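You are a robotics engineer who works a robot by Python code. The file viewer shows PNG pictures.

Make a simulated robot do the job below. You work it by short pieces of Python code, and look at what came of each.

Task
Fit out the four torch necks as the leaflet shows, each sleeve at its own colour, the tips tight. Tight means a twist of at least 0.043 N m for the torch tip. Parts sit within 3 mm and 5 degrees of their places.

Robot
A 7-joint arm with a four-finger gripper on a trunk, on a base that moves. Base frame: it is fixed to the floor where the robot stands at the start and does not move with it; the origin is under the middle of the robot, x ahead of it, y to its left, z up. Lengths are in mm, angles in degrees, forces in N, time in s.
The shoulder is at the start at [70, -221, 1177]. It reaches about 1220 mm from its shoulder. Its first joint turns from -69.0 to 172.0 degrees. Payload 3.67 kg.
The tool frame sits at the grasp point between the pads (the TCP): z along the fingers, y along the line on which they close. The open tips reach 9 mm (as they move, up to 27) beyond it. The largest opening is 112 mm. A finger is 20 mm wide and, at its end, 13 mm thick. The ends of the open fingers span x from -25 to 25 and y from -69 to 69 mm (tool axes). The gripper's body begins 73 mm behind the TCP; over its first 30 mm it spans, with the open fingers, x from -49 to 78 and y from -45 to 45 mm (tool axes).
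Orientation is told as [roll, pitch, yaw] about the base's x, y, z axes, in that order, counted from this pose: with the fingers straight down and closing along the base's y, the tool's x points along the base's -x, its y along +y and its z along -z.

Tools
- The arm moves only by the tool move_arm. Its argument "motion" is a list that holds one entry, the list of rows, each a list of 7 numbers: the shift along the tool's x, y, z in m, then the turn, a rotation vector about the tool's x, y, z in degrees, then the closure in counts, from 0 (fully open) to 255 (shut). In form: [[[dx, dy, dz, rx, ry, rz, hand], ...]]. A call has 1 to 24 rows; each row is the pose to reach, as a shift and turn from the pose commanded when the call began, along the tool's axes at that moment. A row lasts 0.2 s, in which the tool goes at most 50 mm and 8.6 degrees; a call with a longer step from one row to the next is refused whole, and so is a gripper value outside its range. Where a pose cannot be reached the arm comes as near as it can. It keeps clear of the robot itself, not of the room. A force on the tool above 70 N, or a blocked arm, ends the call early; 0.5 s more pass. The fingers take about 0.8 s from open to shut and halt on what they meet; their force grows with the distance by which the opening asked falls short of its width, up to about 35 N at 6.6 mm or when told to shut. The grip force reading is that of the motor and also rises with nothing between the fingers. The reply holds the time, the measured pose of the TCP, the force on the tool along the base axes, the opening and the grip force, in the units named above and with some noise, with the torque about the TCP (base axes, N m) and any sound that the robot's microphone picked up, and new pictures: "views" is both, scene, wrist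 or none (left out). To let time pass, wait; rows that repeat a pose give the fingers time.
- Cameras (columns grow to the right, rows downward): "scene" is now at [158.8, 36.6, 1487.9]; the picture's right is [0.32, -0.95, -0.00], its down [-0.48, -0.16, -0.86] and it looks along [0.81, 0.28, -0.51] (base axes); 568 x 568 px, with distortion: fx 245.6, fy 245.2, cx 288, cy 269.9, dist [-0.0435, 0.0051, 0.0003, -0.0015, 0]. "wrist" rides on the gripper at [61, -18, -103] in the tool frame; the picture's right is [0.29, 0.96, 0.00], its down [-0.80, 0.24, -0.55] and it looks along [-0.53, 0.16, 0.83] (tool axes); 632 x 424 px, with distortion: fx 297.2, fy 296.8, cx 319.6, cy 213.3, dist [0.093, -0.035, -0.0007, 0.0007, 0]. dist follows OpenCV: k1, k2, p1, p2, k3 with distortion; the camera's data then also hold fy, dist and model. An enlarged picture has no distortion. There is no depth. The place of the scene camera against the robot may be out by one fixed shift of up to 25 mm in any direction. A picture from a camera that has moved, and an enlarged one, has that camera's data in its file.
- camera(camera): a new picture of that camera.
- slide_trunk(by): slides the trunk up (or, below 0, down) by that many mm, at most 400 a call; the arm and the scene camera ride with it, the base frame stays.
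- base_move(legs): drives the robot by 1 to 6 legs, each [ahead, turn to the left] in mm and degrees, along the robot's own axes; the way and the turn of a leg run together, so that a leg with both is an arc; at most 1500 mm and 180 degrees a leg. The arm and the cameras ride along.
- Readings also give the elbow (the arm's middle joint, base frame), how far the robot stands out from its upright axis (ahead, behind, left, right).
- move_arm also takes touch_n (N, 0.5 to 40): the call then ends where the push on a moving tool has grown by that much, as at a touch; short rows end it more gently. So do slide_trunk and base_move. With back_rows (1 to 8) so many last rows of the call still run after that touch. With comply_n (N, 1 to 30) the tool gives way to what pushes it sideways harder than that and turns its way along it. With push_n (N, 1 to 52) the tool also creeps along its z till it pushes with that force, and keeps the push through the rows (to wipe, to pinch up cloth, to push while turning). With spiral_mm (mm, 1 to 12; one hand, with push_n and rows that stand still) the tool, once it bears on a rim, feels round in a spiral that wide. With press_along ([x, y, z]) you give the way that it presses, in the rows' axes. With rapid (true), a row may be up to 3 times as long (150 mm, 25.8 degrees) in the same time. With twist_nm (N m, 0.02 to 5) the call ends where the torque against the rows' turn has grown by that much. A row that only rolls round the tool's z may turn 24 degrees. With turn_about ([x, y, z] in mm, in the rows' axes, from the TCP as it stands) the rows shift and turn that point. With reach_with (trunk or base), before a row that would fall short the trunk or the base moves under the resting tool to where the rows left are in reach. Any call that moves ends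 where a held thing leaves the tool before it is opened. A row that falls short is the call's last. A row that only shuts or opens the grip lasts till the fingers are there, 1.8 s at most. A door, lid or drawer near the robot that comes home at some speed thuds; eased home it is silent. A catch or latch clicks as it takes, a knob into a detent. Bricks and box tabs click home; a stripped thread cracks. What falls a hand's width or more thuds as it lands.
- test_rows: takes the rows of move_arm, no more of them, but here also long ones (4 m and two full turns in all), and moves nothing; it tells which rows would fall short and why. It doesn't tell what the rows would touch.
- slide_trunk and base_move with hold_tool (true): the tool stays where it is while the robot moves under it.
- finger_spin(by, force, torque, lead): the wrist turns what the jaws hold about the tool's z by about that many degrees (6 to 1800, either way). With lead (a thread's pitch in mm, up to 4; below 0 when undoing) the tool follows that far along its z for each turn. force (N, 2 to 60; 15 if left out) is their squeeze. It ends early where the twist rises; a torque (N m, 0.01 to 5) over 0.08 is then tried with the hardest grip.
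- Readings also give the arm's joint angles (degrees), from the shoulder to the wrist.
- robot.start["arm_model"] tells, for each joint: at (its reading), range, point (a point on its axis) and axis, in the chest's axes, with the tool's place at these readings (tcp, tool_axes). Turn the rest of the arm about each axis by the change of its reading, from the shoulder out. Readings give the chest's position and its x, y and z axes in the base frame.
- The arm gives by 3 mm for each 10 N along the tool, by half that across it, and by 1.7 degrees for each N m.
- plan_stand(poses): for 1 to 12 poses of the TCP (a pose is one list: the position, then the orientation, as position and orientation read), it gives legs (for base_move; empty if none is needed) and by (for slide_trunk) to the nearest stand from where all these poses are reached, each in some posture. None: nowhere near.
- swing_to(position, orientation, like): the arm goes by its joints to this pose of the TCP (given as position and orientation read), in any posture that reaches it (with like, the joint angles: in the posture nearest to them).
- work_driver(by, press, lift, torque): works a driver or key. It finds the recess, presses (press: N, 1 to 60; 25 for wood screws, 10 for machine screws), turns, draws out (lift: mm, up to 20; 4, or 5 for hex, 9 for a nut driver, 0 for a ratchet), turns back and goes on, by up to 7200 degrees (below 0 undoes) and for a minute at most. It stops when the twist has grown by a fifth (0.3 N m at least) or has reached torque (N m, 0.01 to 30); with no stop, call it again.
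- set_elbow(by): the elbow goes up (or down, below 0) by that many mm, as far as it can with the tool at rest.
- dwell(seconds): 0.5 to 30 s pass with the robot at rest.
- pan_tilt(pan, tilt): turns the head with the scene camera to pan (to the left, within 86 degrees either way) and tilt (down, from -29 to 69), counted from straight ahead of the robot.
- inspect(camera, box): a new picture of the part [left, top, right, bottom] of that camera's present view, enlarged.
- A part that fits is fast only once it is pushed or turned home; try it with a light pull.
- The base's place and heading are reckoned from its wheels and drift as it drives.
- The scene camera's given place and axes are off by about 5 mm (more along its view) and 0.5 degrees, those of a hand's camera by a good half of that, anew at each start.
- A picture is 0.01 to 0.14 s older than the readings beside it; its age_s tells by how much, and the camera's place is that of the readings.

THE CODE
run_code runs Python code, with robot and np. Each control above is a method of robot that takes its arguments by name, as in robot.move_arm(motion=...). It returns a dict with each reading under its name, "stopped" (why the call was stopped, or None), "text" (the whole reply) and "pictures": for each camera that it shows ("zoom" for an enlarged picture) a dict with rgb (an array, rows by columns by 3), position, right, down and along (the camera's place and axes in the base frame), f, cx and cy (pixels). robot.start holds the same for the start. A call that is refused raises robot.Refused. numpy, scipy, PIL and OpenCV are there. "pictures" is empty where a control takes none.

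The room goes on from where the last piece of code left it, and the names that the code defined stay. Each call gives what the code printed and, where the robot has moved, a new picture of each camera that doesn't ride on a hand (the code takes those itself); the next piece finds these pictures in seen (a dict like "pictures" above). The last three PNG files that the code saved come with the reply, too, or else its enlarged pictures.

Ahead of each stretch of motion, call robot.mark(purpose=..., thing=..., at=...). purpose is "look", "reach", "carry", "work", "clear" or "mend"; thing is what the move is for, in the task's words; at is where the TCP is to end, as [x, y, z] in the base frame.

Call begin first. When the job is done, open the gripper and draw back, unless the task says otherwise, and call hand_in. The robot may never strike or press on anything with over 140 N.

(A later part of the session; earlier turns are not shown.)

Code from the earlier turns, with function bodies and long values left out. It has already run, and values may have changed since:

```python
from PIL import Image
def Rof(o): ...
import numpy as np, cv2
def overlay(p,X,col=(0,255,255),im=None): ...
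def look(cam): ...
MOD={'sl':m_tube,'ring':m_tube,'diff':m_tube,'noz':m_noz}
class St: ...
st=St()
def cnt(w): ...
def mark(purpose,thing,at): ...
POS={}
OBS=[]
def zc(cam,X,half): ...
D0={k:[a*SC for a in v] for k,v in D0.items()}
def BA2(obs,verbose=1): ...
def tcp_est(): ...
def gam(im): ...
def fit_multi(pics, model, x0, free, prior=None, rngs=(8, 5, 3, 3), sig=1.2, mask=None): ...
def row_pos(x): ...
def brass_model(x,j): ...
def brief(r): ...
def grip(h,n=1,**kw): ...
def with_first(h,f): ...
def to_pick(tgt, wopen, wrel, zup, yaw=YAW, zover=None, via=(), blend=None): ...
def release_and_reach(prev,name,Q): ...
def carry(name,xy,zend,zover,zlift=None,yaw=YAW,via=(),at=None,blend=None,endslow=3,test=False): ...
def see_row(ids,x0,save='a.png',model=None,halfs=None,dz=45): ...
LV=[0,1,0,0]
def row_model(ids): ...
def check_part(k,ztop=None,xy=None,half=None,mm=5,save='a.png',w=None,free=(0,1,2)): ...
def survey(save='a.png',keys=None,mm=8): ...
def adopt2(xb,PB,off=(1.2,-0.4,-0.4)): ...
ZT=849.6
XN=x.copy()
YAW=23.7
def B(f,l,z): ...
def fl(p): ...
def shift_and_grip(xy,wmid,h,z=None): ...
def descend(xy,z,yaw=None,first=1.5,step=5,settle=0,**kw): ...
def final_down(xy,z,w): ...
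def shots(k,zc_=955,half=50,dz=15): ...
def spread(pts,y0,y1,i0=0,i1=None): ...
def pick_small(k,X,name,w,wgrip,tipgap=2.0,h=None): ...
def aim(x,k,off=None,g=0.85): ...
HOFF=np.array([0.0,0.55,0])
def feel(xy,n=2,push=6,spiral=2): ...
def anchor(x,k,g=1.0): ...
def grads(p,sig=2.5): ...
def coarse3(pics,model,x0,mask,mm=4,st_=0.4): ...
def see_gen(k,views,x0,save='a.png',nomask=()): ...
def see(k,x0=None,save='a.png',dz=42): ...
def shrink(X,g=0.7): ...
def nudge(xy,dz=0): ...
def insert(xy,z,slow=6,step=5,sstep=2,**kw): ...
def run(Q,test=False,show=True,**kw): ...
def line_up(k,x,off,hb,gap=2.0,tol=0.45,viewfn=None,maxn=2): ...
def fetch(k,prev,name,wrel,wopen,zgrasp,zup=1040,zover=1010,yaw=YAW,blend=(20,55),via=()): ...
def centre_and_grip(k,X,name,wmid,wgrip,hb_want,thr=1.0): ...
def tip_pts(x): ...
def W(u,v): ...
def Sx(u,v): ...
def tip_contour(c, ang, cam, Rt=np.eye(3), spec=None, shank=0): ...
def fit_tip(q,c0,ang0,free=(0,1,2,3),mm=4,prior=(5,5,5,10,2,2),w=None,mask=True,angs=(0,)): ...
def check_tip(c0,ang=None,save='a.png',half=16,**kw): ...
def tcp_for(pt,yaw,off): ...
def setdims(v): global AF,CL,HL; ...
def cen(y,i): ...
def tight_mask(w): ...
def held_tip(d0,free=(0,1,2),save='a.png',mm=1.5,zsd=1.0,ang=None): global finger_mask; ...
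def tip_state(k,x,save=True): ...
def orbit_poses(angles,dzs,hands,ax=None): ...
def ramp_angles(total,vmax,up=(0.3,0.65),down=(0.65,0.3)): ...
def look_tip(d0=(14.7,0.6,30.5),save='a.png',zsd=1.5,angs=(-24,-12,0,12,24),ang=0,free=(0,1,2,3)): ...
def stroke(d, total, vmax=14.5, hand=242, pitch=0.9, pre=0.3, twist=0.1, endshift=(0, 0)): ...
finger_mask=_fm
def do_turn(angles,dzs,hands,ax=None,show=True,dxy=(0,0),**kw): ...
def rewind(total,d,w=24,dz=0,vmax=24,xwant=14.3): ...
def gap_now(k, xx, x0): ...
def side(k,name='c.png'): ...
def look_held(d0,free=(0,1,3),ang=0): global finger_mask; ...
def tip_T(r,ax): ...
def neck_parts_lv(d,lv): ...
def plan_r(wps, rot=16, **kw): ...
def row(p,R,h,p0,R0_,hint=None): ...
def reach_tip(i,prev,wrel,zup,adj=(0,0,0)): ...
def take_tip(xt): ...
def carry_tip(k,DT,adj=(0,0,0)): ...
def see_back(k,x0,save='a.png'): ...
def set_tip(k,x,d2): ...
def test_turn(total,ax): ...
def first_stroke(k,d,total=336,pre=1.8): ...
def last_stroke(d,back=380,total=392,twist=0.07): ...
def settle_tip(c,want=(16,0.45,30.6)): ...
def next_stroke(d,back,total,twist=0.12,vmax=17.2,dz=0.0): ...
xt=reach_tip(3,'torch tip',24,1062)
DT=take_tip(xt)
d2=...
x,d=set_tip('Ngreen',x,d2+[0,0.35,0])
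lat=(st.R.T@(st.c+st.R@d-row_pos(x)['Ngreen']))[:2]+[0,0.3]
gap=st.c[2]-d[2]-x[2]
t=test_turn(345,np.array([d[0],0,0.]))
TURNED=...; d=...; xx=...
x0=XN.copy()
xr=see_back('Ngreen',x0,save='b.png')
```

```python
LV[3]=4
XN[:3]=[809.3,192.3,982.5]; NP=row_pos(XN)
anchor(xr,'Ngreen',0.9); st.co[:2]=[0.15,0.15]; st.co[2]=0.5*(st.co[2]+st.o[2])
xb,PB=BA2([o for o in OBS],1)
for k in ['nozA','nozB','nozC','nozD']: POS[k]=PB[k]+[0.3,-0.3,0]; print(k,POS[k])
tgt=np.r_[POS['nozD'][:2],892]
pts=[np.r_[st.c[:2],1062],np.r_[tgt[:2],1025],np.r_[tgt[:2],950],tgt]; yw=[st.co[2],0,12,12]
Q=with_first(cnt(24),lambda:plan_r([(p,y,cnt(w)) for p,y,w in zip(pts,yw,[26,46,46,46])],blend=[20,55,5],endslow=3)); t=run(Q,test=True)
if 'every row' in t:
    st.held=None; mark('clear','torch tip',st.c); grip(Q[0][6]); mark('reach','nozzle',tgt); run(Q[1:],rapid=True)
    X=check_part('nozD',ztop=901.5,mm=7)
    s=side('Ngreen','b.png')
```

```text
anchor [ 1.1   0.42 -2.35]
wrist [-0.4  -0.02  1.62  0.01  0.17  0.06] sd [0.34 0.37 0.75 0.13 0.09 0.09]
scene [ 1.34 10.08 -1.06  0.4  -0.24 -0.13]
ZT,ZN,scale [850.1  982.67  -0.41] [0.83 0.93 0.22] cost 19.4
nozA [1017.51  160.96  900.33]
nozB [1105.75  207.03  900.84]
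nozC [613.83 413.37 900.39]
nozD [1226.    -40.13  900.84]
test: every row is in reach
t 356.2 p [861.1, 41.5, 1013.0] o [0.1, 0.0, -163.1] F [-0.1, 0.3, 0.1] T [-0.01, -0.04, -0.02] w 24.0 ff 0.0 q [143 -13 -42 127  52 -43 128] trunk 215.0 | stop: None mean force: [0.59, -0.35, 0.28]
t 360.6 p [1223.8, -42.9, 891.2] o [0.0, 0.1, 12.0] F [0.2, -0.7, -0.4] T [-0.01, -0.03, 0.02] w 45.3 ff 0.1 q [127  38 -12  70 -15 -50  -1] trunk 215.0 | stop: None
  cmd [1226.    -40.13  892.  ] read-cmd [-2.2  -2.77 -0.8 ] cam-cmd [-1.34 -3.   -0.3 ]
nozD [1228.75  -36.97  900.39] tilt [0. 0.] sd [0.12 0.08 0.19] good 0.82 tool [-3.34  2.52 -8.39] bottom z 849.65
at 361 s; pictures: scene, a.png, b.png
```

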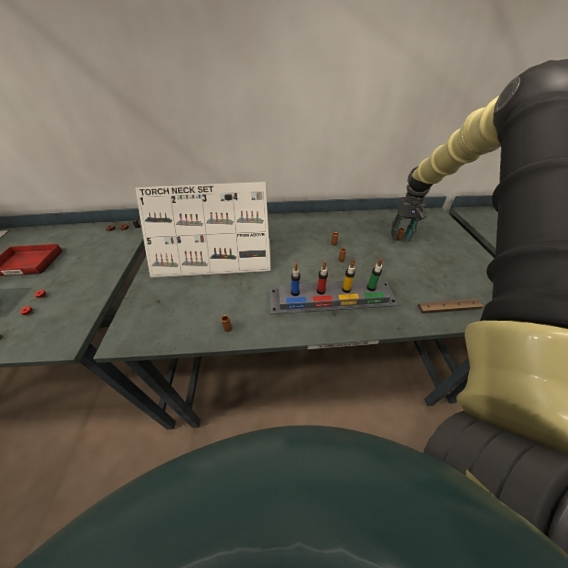

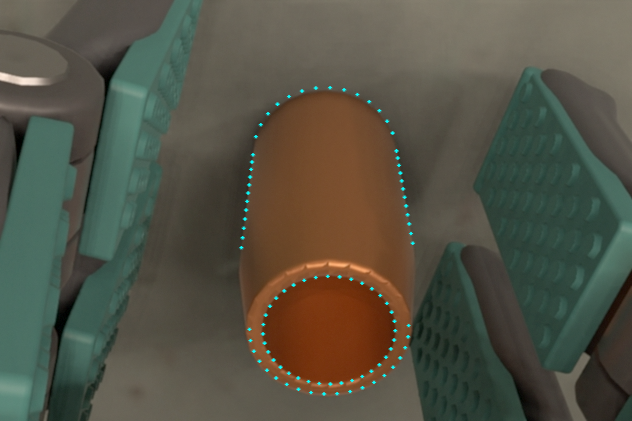

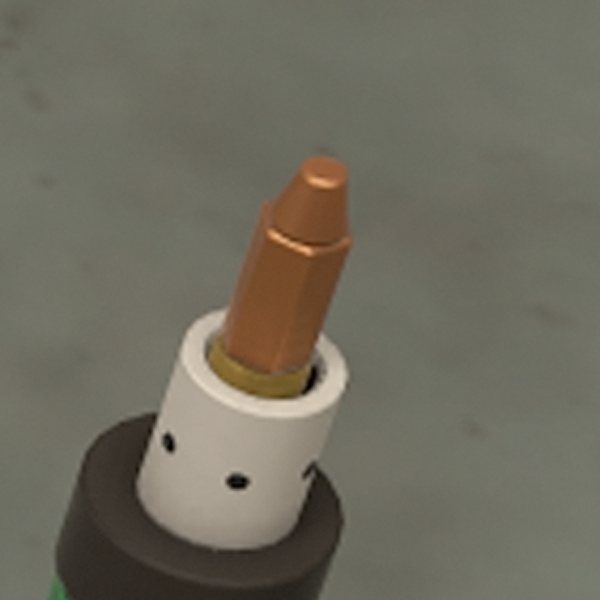

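```python
import inspect as _i
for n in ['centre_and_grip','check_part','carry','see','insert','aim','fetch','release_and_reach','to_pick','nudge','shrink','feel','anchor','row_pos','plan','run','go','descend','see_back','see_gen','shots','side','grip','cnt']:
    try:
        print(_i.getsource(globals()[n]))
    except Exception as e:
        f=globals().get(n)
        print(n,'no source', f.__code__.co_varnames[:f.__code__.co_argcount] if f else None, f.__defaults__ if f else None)
print(st.c,st.co,st.p,st.o,st.hand,st.held,X,HOFF,LV)
```

```text
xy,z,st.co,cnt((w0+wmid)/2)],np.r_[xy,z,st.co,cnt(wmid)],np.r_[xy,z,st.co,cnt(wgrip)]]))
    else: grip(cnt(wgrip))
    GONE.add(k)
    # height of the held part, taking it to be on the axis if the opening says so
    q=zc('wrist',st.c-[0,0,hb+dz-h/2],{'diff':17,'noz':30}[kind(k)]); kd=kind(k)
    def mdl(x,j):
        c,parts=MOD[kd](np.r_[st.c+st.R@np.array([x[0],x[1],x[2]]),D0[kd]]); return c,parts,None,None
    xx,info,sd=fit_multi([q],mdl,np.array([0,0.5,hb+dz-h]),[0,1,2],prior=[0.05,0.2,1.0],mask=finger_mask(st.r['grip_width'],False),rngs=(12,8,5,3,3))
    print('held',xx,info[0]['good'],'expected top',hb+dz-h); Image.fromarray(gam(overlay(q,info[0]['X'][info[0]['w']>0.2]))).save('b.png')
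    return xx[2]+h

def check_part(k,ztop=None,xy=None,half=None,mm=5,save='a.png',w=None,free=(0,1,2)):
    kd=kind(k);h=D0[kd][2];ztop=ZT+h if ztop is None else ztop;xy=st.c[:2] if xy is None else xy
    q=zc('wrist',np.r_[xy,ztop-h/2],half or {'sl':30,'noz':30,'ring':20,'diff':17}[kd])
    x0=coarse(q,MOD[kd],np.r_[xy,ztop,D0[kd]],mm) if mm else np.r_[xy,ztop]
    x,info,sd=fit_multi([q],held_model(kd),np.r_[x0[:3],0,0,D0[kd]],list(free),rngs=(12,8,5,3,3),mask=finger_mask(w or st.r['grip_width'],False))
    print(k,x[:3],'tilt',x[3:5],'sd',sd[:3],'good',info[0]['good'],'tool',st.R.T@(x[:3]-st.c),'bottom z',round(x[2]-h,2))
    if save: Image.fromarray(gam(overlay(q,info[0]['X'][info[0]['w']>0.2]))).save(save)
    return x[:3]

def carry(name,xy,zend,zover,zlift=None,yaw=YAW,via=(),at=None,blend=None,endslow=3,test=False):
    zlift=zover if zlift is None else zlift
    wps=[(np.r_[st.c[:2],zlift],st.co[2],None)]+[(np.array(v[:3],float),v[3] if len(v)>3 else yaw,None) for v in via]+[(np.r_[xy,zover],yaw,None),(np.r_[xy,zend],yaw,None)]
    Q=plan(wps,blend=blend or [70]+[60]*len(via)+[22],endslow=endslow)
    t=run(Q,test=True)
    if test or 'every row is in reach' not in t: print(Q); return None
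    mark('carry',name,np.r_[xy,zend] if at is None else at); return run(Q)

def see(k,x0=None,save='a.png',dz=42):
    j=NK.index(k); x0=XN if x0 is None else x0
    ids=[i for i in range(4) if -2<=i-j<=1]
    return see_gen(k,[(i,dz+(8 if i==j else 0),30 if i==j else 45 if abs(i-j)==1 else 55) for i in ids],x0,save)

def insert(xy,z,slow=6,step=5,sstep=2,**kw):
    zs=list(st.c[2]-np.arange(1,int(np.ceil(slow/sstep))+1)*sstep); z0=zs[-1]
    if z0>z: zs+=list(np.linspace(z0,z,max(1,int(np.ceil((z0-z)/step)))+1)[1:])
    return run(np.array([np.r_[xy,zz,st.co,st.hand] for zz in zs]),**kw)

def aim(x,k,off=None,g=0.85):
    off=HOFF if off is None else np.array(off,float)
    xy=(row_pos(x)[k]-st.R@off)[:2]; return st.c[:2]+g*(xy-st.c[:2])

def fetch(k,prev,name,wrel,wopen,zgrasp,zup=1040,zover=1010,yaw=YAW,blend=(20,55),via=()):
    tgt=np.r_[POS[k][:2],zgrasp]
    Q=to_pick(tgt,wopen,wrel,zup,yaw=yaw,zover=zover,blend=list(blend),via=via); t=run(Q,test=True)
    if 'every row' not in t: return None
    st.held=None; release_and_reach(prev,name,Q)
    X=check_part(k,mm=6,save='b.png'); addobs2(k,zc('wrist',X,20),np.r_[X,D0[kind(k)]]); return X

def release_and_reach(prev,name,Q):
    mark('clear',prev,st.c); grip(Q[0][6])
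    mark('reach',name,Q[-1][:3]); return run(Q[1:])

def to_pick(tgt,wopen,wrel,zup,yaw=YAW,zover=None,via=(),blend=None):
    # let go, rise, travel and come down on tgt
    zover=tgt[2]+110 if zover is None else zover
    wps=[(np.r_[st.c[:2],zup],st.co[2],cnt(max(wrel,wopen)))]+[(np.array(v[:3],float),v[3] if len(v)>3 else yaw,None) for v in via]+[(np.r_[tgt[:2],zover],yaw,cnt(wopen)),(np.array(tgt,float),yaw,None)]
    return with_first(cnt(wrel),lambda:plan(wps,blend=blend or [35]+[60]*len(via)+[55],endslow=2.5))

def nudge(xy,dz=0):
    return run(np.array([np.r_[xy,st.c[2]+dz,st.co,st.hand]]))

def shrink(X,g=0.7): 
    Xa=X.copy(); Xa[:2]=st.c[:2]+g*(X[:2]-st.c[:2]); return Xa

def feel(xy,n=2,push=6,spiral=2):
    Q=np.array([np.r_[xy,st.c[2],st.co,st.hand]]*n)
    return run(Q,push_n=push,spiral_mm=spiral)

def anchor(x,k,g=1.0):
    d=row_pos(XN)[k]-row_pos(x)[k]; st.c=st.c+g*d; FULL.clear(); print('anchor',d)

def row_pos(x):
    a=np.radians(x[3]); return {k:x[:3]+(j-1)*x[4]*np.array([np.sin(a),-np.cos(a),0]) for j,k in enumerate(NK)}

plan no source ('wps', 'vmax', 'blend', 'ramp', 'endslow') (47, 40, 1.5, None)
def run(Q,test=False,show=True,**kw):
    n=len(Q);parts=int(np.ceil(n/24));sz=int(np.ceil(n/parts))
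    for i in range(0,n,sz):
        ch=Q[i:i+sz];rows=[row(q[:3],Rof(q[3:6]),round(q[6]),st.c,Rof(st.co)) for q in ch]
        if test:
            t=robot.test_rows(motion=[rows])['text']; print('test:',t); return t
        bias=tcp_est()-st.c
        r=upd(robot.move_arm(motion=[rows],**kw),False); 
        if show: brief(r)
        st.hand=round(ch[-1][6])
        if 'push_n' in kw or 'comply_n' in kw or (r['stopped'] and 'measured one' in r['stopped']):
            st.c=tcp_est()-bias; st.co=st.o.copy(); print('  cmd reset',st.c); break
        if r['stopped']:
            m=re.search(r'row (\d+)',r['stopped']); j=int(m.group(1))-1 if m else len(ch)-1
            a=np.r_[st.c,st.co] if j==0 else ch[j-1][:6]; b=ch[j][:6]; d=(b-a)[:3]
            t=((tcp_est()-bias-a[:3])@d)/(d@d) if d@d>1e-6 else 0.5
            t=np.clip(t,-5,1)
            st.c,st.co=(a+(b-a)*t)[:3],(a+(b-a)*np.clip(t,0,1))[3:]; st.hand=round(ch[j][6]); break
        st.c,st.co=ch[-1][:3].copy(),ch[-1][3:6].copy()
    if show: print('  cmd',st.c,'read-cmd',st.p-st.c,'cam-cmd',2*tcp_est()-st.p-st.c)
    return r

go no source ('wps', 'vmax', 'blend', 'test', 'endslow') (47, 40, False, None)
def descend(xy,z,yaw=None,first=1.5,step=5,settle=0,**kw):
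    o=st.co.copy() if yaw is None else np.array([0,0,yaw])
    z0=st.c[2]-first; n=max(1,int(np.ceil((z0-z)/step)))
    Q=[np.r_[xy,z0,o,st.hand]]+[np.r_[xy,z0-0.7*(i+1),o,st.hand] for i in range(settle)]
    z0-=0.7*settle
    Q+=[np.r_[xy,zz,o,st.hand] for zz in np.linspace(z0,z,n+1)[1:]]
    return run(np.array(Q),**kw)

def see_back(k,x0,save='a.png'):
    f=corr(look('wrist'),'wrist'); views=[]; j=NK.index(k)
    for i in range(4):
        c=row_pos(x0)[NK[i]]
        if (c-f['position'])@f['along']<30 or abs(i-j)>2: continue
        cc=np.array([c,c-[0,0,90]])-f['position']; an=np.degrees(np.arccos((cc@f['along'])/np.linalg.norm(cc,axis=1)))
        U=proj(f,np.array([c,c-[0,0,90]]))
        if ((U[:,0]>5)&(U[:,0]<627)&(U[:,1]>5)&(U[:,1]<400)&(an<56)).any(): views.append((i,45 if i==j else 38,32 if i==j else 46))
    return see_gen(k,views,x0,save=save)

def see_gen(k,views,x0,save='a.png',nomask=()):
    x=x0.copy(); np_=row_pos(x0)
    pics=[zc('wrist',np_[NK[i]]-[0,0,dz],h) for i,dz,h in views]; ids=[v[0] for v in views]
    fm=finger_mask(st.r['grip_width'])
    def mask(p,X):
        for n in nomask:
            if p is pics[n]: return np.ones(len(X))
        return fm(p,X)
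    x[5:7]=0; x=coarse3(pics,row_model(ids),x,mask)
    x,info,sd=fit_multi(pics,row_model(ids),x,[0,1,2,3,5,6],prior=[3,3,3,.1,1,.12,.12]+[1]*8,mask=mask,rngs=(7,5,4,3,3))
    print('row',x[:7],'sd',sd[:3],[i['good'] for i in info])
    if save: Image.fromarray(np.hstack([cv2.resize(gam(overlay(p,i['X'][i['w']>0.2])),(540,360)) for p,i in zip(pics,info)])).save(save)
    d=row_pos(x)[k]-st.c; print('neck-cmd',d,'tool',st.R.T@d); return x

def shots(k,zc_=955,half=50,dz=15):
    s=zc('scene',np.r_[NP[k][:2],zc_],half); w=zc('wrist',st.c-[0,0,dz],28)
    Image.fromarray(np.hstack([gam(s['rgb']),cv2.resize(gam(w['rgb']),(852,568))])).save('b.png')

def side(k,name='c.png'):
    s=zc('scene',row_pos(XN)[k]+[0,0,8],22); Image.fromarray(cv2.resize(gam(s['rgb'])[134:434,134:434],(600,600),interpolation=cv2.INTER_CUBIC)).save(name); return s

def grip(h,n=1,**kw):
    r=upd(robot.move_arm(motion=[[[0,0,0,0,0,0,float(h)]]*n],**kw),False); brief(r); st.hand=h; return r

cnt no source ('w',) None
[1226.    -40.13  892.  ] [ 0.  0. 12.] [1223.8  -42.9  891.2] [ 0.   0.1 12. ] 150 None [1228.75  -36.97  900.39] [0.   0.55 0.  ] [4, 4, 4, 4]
at 361 s; pictures: none, as the robot has not moved
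```

```python
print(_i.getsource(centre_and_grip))
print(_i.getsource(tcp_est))
X=check_part('nozD',mm=3,save='a.png')
print(D0, ZT, POS['nozA'],POS['nozB'],POS['nozC'],POS['nozD'], row_pos(XN), XN)
```

```text
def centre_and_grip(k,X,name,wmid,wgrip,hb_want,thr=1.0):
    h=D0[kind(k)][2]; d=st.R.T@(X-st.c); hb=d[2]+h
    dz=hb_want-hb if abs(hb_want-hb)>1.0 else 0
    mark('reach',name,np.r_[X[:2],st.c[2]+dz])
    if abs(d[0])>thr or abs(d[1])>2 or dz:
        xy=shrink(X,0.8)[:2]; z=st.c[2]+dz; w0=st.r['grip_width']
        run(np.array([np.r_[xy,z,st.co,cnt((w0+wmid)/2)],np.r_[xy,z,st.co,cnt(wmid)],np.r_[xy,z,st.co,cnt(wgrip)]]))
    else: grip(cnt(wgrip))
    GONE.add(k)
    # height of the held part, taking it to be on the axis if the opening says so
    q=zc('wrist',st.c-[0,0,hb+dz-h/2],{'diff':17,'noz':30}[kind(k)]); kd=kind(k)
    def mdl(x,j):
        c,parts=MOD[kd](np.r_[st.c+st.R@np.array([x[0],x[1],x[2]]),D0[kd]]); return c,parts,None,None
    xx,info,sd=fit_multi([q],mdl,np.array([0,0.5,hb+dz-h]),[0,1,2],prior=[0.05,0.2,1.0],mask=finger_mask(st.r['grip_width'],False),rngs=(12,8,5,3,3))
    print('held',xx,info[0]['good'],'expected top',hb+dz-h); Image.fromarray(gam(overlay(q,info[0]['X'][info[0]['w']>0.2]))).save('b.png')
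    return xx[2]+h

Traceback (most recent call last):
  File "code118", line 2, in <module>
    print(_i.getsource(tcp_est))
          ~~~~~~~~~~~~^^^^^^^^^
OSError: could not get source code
at 361 s; pictures: none, as the robot has not moved
```

```python
X=check_part('nozD',mm=3,save='a.png')
print(D0, ZT, POS['nozA'],POS['nozB'],POS['nozC'],POS['nozD'], row_pos(XN), XN)
f=look('scene'); Image.fromarray(gam(f['rgb'])).save('b.png')
print(st.r['text'])
```

```text
nozD [1228.69  -37.02  900.47] tilt [0. 0.] sd [0.12 0.07 0.19] good 0.81 tool [-3.27  2.49 -8.47] bottom z 849.73
{'sl': [np.float64(12.403732122661069), np.float64(9.22591645487187), np.float64(53.612825621088746)], 'ring': [np.float64(13.428833950980165), np.float64(5.330529507259302), np.float64(11.276120111510062)], 'diff': [np.float64(8.200814626552772), np.float64(5.433039690091212), np.float64(18.656853275407556)], 'noz': [np.float64(11.89118120850152), np.float64(8.098304443720863), np.float64(50.74254050179528), np.float64(9.738467369031419), np.float64(15.376527424786449)]} 849.6 [1017.51  160.96  900.33] [1105.75  207.03  900.84] [613.83 413.37 900.39] [1226.    -40.13  900.84] {'Nblue': array([776.72, 266.46, 982.5 ]), 'Nred': array([809.3, 192.3, 982.5]), 'Nyellow': array([841.88, 118.14, 982.5 ]), 'Ngreen': array([874.47,  43.99, 982.5 ])} [809.3  192.3  982.5   23.72  81.     0.     0.     4.96   2.97  34.36   8.88  89.44  14.09  10.58   7.59]
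t: 360.6
position: [1223.8, -42.9, 891.2]
orientation: [0.0, 0.1, 12.0]
force: [0.2, -0.7, -0.4]
ft_torque: [-0.01, -0.03, 0.02]
grip_width: 45.3
finger_force: 0.1
joint angles: [127.3, 38.0, -12.1, 69.9, -15.1, -50.3, -1.3]
elbow: [837.3, -106.6, 1394.7]
joints allow a turn about the tool's z of: [210.0, -190.0]
trunk travel left (down, up): [-625.0, 215.0]
robot x, y, heading: [170.7, 59.9, 39.2]
stands out: [822.0, 280.0, 300.0, 808.0]
chest position: [171.4, 60.1, 1175.7]
chest axes: [[0.7763, 0.6303, -0.0002], [-0.6303, 0.7763, 0.0008], [0.0007, -0.0005, 1.0]]
head pan, tilt: [-20.0, 43.9]
at 361 s; pictures: a.png, b.png
```

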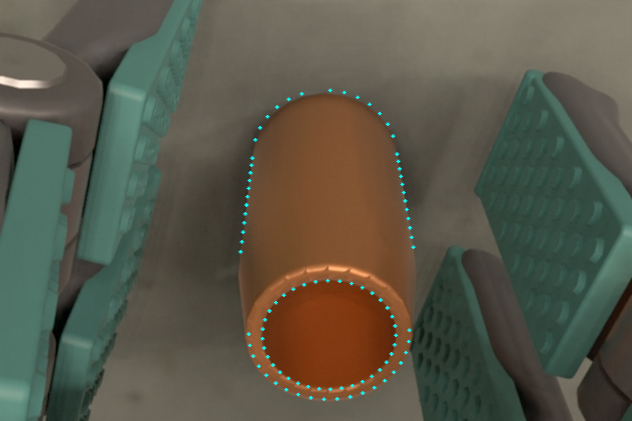

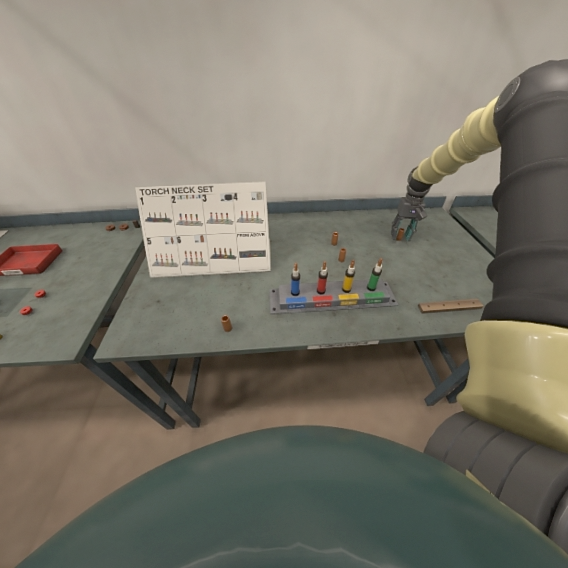

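```python
xy=st.c[:2]+0.85*((X-st.R@HOFF)[:2]-st.c[:2])
mark('reach','nozzle',np.r_[xy,st.c[2]])
run(np.array([np.r_[xy,st.c[2],st.co,cnt(40)],np.r_[xy,st.c[2],st.co,cnt(33)]]))
X=check_part('nozD',mm=3,save='a.png')
```

```text
t 361.1 p [1228.4, -41.6, 889.3] o [0.0, 0.2, 12.0] F [-0.1, -0.2, -0.7] T [-0.01, 0.02, -0.03] w 33.4 ff 0.1 q [127  38 -12  69 -15 -51  -1] trunk 215.0 | stop: None
  cmd [1228.38  -37.94  892.  ] read-cmd [ 0.02 -3.66 -2.7 ] cam-cmd [-1.   -1.44 -1.01]
nozD [1227.77  -37.55  901.68] tilt [0. 0.] sd [0.1  0.06 0.18] good 0.76 tool [ 0.55  0.51 -9.68] bottom z 850.94
at 361 s; pictures: scene, a.png
```

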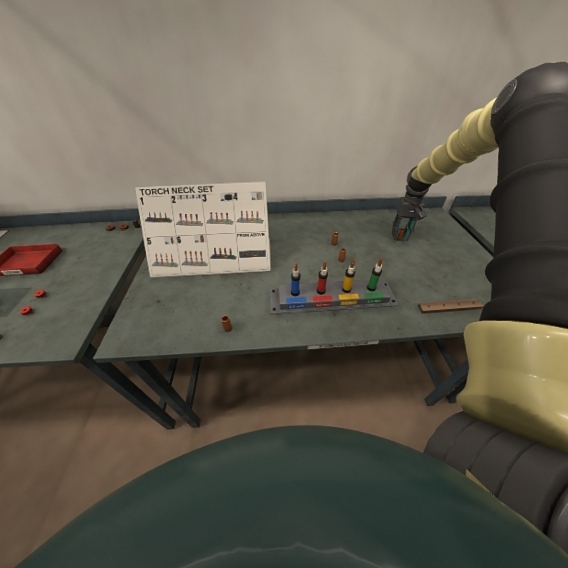

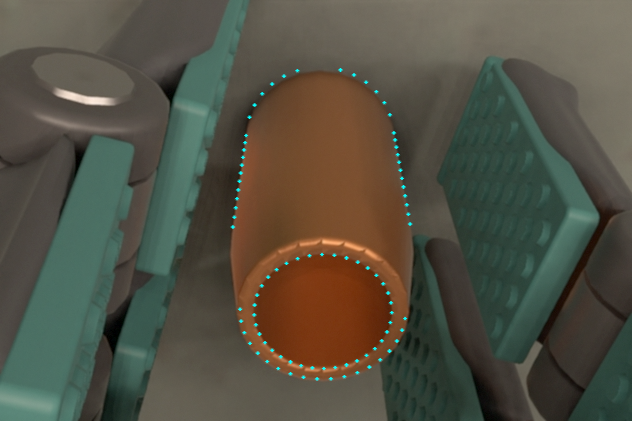

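```python
HB=centre_and_grip('nozD',X,'nozzle',30,15,41.0)
print(HB)
```

```text
t 362.1 p [1228.2, -41.3, 889.5] o [0.1, 0.3, 12.0] F [0.4, 0.3, 0.5] T [-0.04, 0.02, 0.02] w 21.6 ff 33.5 q [127  38 -12  69 -15 -51  -1] trunk 215.0 | stop: None mean force: [-0.15, -0.2, 0.45]
held [ 0.67  0.16 -9.71] 0.8 expected top -9.678675856562613
41.034378180382895
at 362 s; pictures: scene, b.png
```

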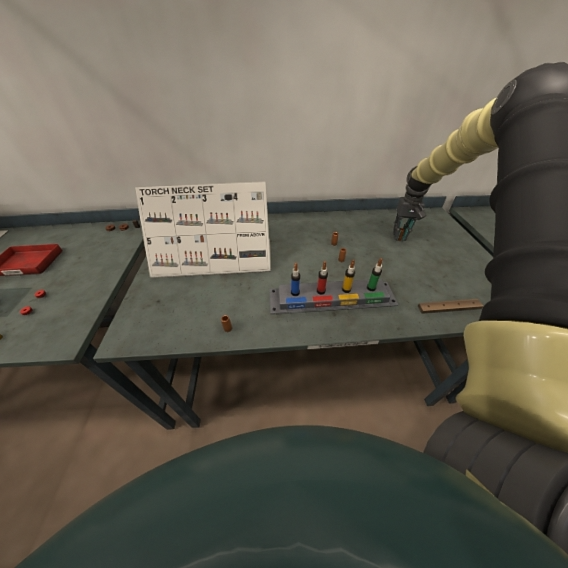

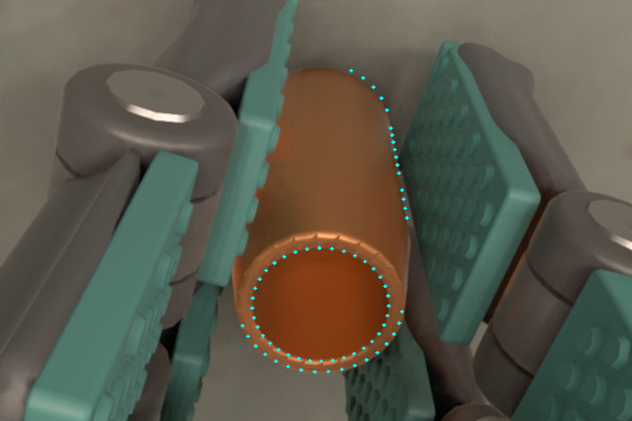

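```python
st.held=(0.5,12.5,-10.5,HB+0.5)
NP=row_pos(XN); k='Ngreen'
R23=Rof(np.array([0,0,YAW])); OFF=np.array([0.5,0.4,0])
xy=(NP[k]-R23@OFF)[:2]
r=carry('nozzle',xy,1006.5+HB+4,1078,zlift=1040,at=np.r_[xy,982.5-21.2+HB],blend=[110,24])
x=see(k)
side(k,'b.png');
```

```text
test: every row is in reach
t 365.3 p [872.9, 43.1, 1050.4] o [0.0, -0.1, 23.4] F [0.6, -0.8, 0.0] T [0.0, -0.02, -0.01] w 21.6 ff 33.2 q [165  19 -20 125 -20 -36   8] trunk 215.0 | stop: None
  cmd [ 875.09   43.82 1051.53] read-cmd [-2.19 -0.72 -1.13] cam-cmd [-1.52 -0.15 -0.62]
row [812.13 195.   982.52  23.68  81.     0.34  -0.16] sd [0.06 0.09 0.16] [0.83, 0.73, 0.98]
neck-cmd [  2.11   2.82 -69.02] tool [-2.94  1.75 69.02]
at 365 s; pictures: scene, a.png, b.png
```

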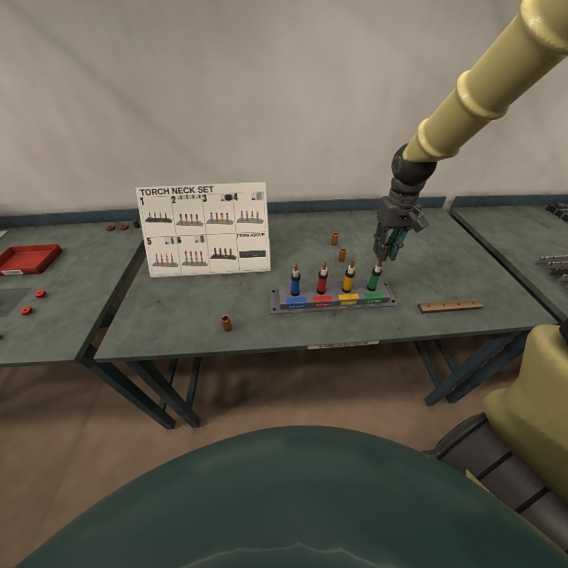

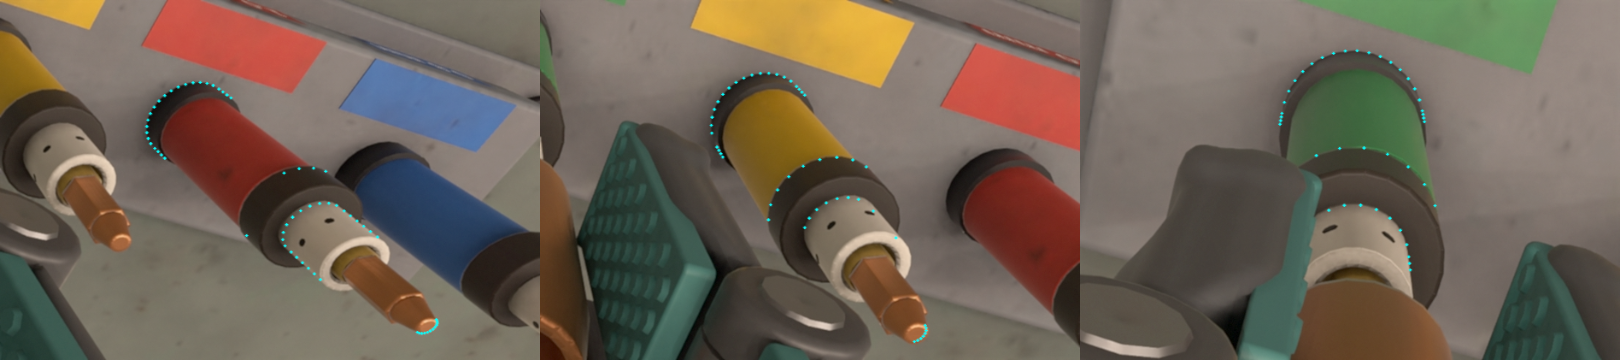

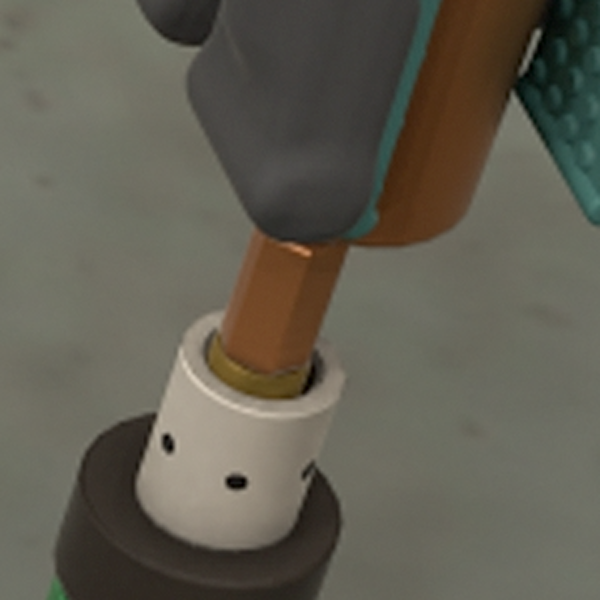

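```python
xy=aim(x,k,OFF,0.9)
mark('carry','nozzle',np.r_[xy,x[2]-21.2+HB])
r=descend(xy,x[2]-2.6+4+HB,first=2,step=9,touch_n=None) if False else descend(xy,x[2]-2.6+4+HB,first=2,step=8)
x=see(k,x)
side(k,'b.png');
```

```text
t 366.7 p [876.4, 46.7, 1021.2] o [0.0, -0.1, 23.4] F [-0.4, -0.1, -1.4] T [0.0, -0.01, 0.02] w 21.6 ff 33.5 q [162  19 -20 125 -21 -33   8] trunk 215.0 | stop: None
  cmd [ 877.55   46.21 1024.95] read-cmd [-1.15  0.49 -3.75] cam-cmd [ 0.52  1.66 -1.34]
row [810.46 193.98 983.98  23.67  81.     0.34  -0.23] sd [0.05 0.13 0.15] [0.79, 0.73, 0.97]
neck-cmd [ -2.05  -0.6  -40.98] tool [ 2.19  0.26 40.97]
at 367 s; pictures: scene, a.png, b.png
```

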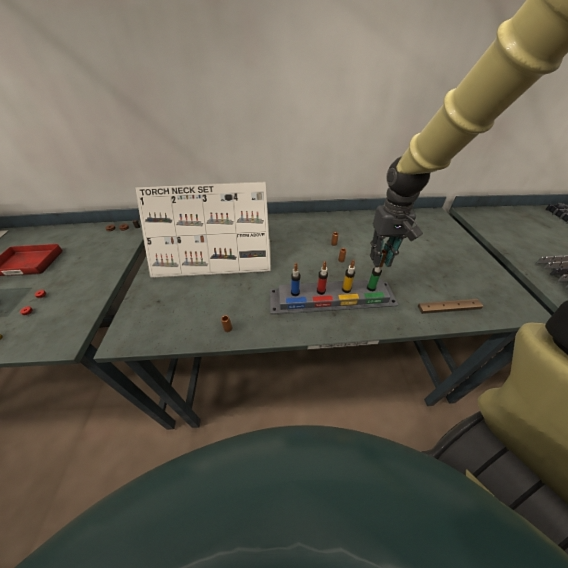

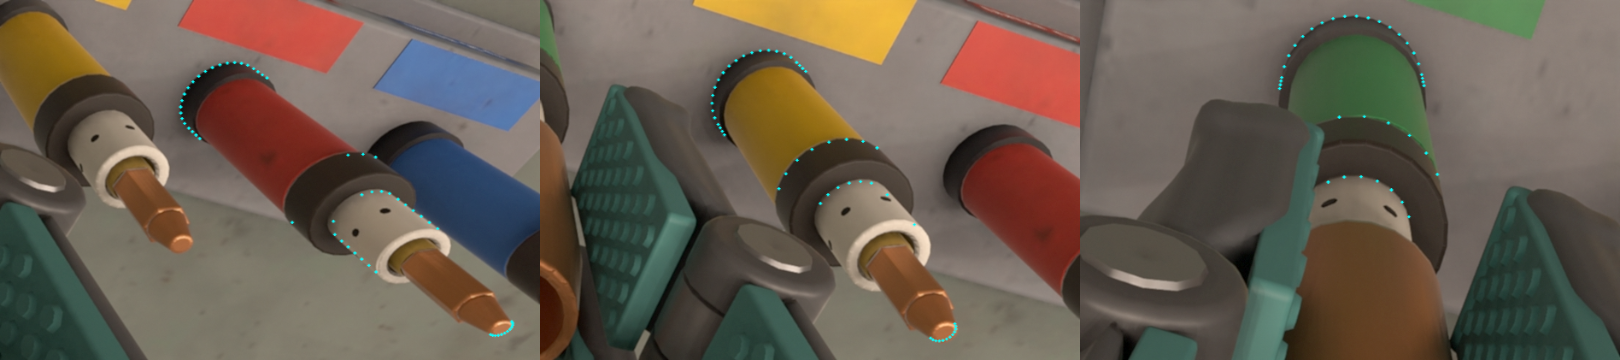

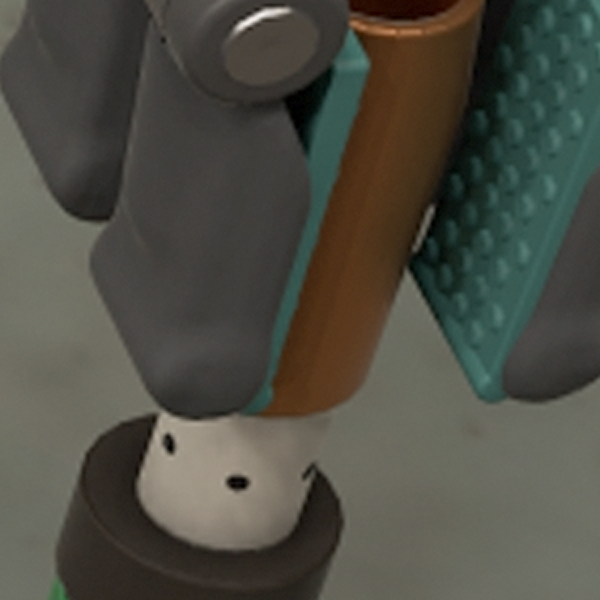

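```python
xy=aim(x,k,OFF,0.75)
zend=x[2]-21.2+HB-0.3
zs=[st.c[2]-0.3,st.c[2]-1.0,st.c[2]-2.2,st.c[2]-4,st.c[2]-6.5]; zs+=list(np.linspace(zs[-1],zend,5)[1:])
r=run(np.array([np.r_[xy,zz,st.co,st.hand] for zz in zs]),touch_n=14)
print(r['text'])
x2=see(k,x)
side(k,'b.png');
```

```text
t 369.3 p [874.6, 45.6, 1006.5] o [-0.1, -0.1, 23.4] F [-0.9, -1.0, -0.2] T [-0.08, 0.01, 0.01] w 21.6 ff 33.2 q [160  19 -20 125 -21 -31   8] trunk 215.0 | stop: stopped in row 9: the force on the tool changed by as much as was asked; the commanded pose now lies on the row's line, as far along as the tool got
  cmd [ 876.47   45.63 1010.04] read-cmd [-1.87 -0.03 -3.54] cam-cmd [-0.64  1.38 -1.55]
t: 369.3
position: [874.6, 45.6, 1006.5]
orientation: [-0.1, -0.1, 23.4]
force: [-0.9, -1.0, -0.2]
ft_torque: [-0.08, 0.01, 0.01]
grip_width: 21.6
finger_force: 33.2
joint angles: [160.3, 19.3, -19.6, 125.3, -20.8, -31.1, 8.3]
elbow: [631.2, -86.3, 1623.2]
joints allow a turn about the tool's z of: [200.0, -220.0]
trunk travel left (down, up): [-625.0, 215.0]
robot x, y, heading: [170.7, 59.9, 39.2]
stands out: [599.0, 280.0, 300.0, 505.0]
chest position: [171.6, 59.4, 1176.2]
chest axes: [[0.7763, 0.6304, -0.0001], [-0.6304, 0.7763, 0.0004], [0.0003, -0.0002, 1.0]]
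head pan, tilt: [-20.0, 43.9]
stopped in row 9: the force on the tool changed by as much as was asked; the commanded pose now lies on the row's line, as far along as the tool got
row [810.71 194.14 983.26  23.69  81.     0.3   -0.39] sd [0.08 0.16 0.23] [0.68, 0.69, 0.96]
neck-cmd [ -0.67   0.16 -26.77] tool [ 0.6   0.46 26.77]
at 369 s; pictures: scene, a.png, b.png
```

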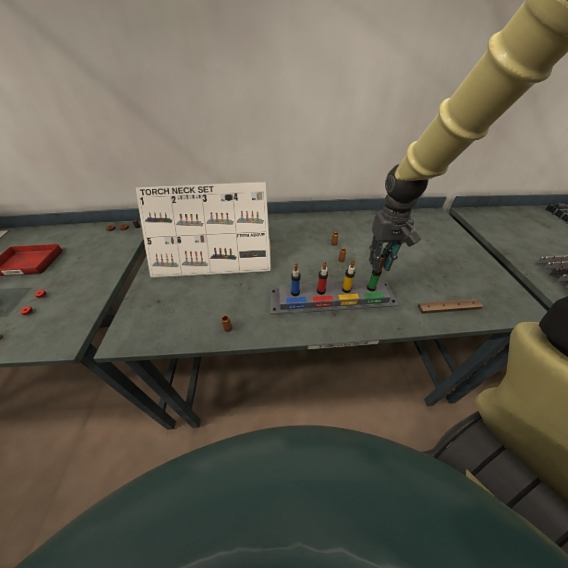

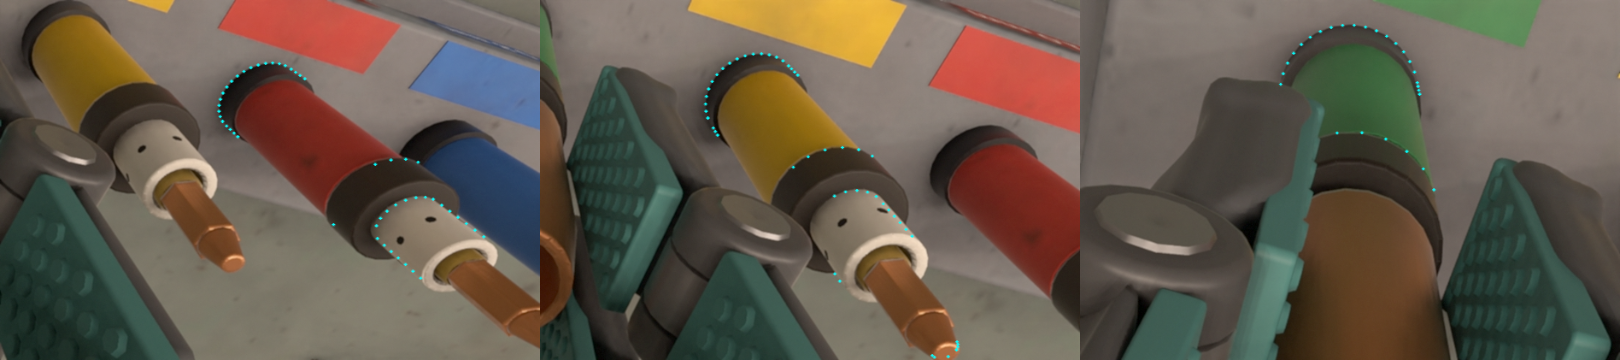

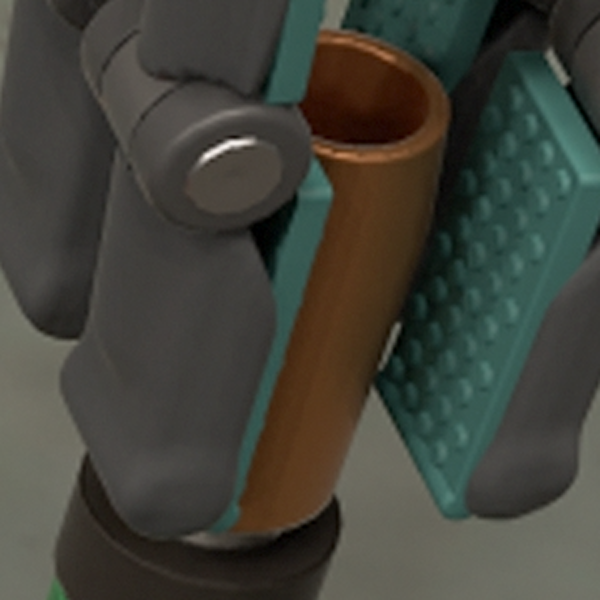

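```python
a=robot.inspect(camera='scene',box=[174,232,216,274])['pictures']['zoom']['rgb']
b=robot.inspect(camera='scene',box=[204,230,246,272])['pictures']['zoom']['rgb']
Image.fromarray(np.hstack([gam(a),gam(b)])).resize((1700,850),Image.BICUBIC).save('a.png')
w=zc('wrist',st.c-[0,0,38],22); Image.fromarray(gam(w['rgb'])).save('b.png')
c=robot.inspect(camera='scene',box=[130,175,276,285])['pictures']['zoom']['rgb']; Image.fromarray(gam(c)).resize((1136,1136*c.shape[0]//c.shape[1]),Image.BICUBIC).save('c.png')
```

```text
at 369 s; pictures: a.png, b.png, c.png
```

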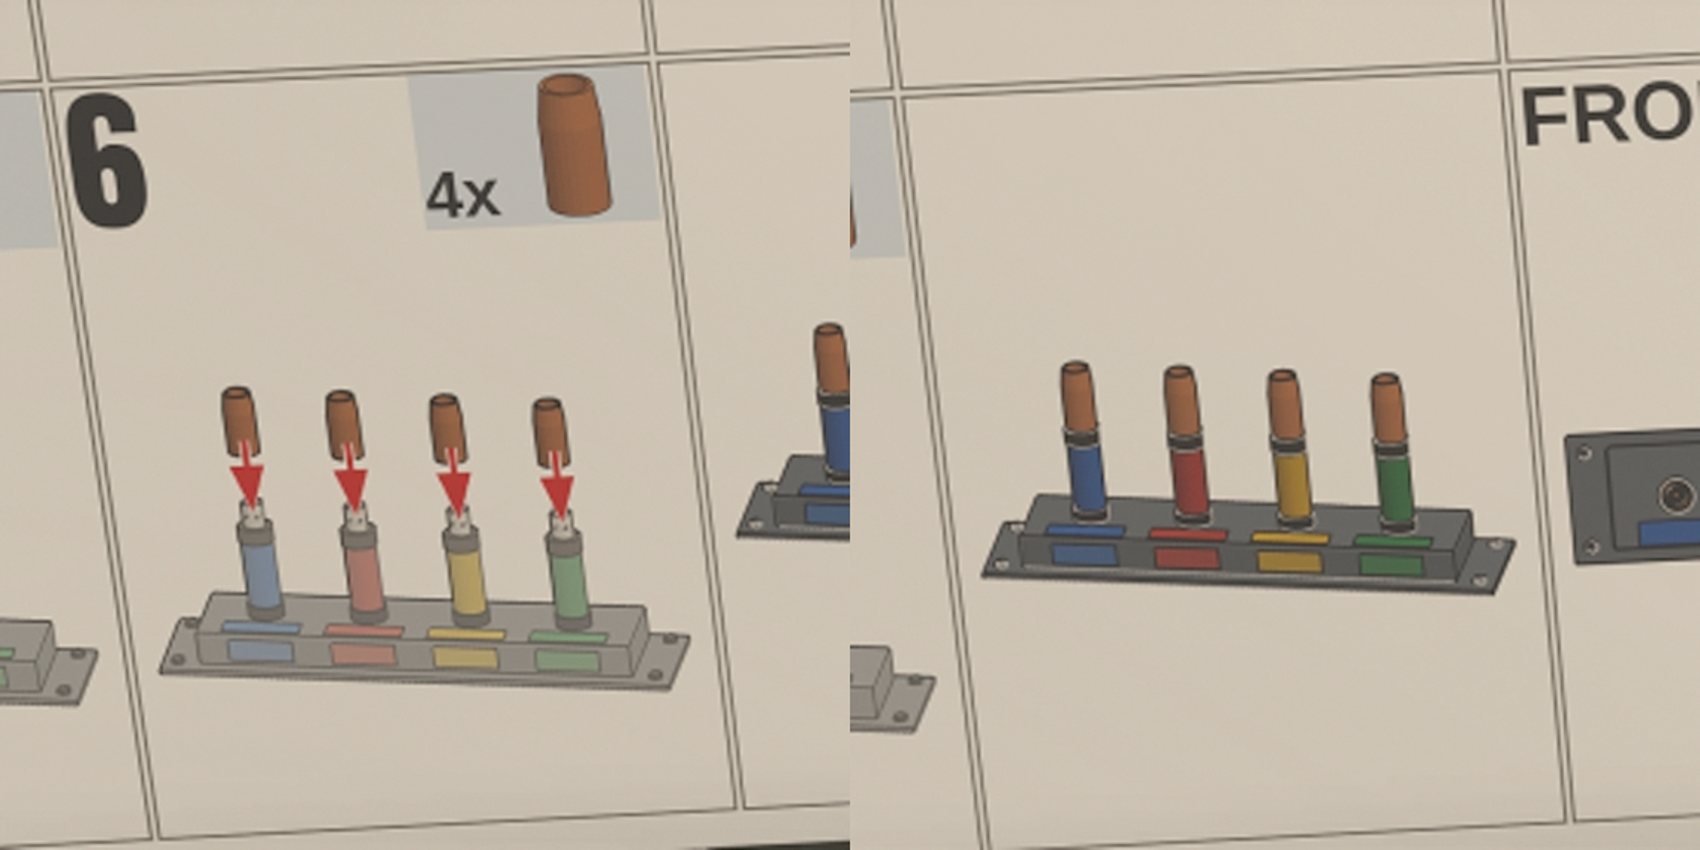

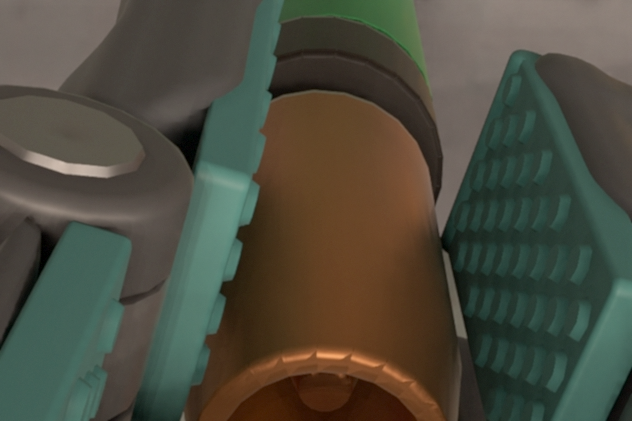

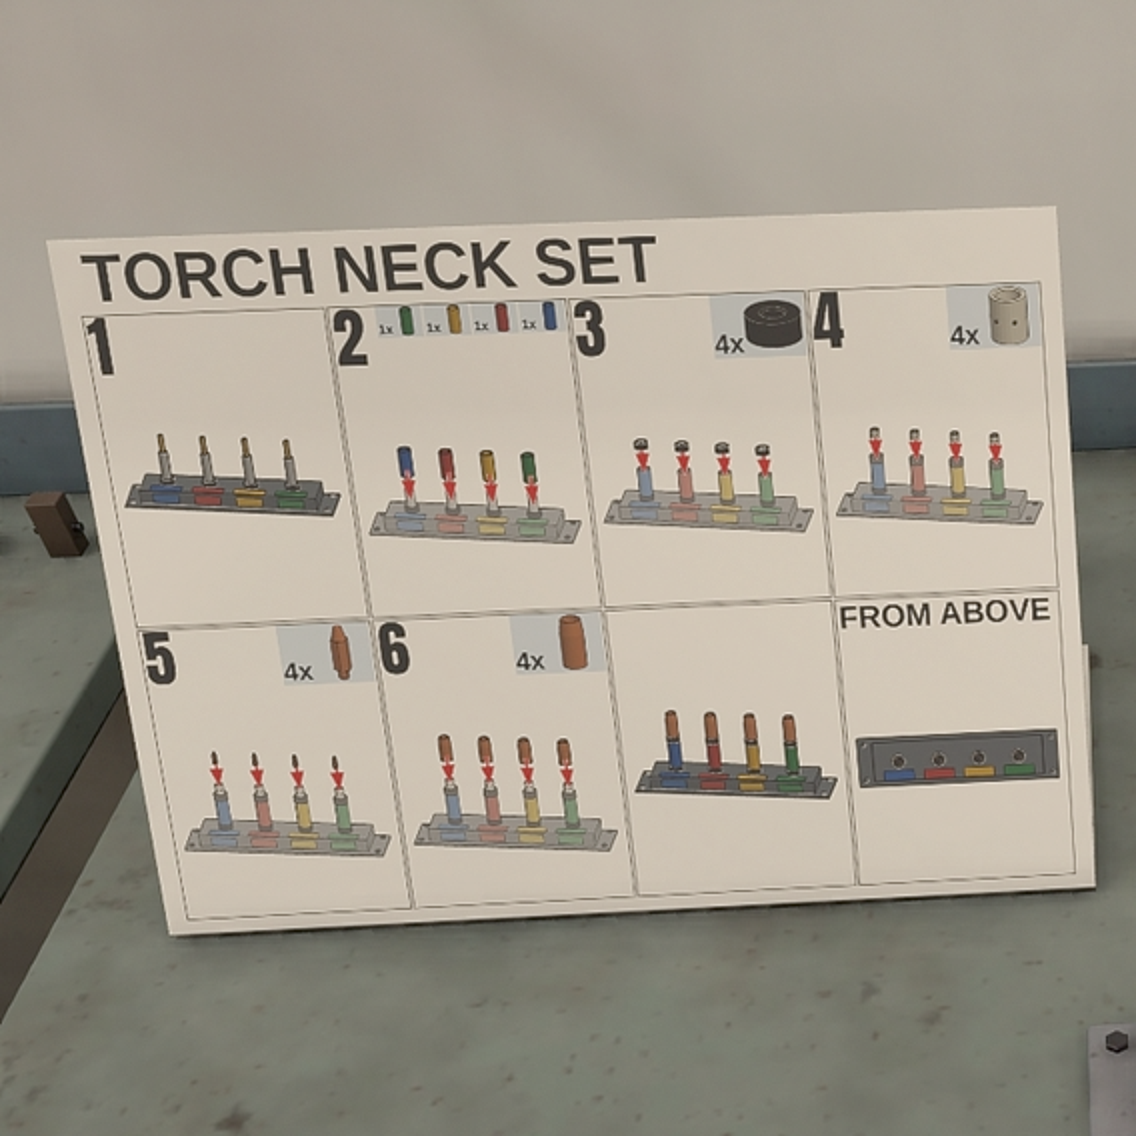

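```python
def held_noz(top0,save='a.png'):
    h=D0['noz'][2]
    q=zc('wrist',st.c-[0,0,top0+h/2],30)
    def mdl(x,j):
        c,parts=MOD['noz'](np.r_[st.c+st.R@np.array([x[0],x[1],x[2]]),D0['noz']]); return c,parts,None,None
    xx,info,sd=fit_multi([q],mdl,np.array([0.4,0.4,top0]),[0,1,2],prior=[0.5,0.5,2.0],mask=finger_mask(st.r['grip_width'],False),rngs=(12,8,5,3,3))
    print('held',xx,sd,info[0]['good'])
    if save: Image.fromarray(gam(overlay(q,info[0]['X'][info[0]['w']>0.2]))).save(save)
    return xx
xx=held_noz(-9.7)
```

```text
held [ 0.74  0.14 -9.85] [0.17 0.07 0.27] 0.69
at 369 s; pictures: a.png
```

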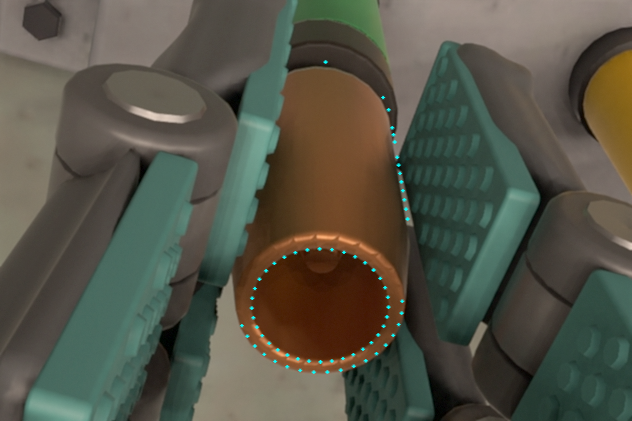

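```python
mark('work','nozzle',np.r_[st.c[:2],x2[2]-21.2+HB])
c0=st.c.copy(); p0=st.p.copy()
r=run(np.array([np.r_[st.c,st.co,st.hand]]*4),push_n=28)
print(r['text']); print('moved',st.p-p0)
xx=held_noz(-9.8,'c.png')
x3=see(k,x2)
side(k,'b.png');
```

```text
t 370.6 p [875.3, 45.4, 1001.9] o [-0.2, -0.1, 23.4] F [0.0, -4.8, 22.0] T [-0.13, -0.01, -0.02] w 21.6 ff 32.8 q [159  19 -20 125 -21 -30   8] trunk 215.0 | stop: None mean force: [-0.06, -3.5, 14.66] heard: snap
  cmd reset [ 876.71   44.75 1004.72]
  cmd [ 876.71   44.75 1004.72] read-cmd [-1.41  0.65 -2.82] cam-cmd [-1.1   0.69 -2.27]
t: 370.6
position: [875.3, 45.4, 1001.9]
orientation: [-0.2, -0.1, 23.4]
force: [0.0, -4.8, 22.0]
mean force: [-0.06, -3.5, 14.66]
ft_torque: [-0.13, -0.01, -0.02]
grip_width: 21.6
finger_force: 32.8
joint angles: [159.4, 19.3, -19.6, 125.2, -20.8, -30.2, 8.3]
elbow: [638.6, -83.7, 1618.7]
joints allow a turn about the tool's z of: [210.0, -220.0]
trunk travel left (down, up): [-625.0, 215.0]
robot x, y, heading: [170.7, 59.8, 39.2]
stands out: [598.0, 280.0, 300.0, 504.0]
chest position: [169.3, 58.4, 1176.7]
chest axes: [[0.7764, 0.6302, 0.0012], [-0.6302, 0.7764, -0.0002], [-0.0011, -0.0006, 1.0]]
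head pan, tilt: [-20.0, 43.9]
heard: snap
moved [ 0.7 -0.2 -4.6]
held [ 0.43  0.1  -9.68] [0.17 0.07 0.27] 0.79
row [811.06 193.58 982.92  23.7   81.     0.09  -0.23] sd [0.06 0.14 0.22] [0.6, 0.78, 0.92]
neck-cmd [ -0.54   0.49 -21.8 ] tool [ 0.34  0.74 21.79]
at 371 s; pictures: scene, c.png, a.png, b.png
```

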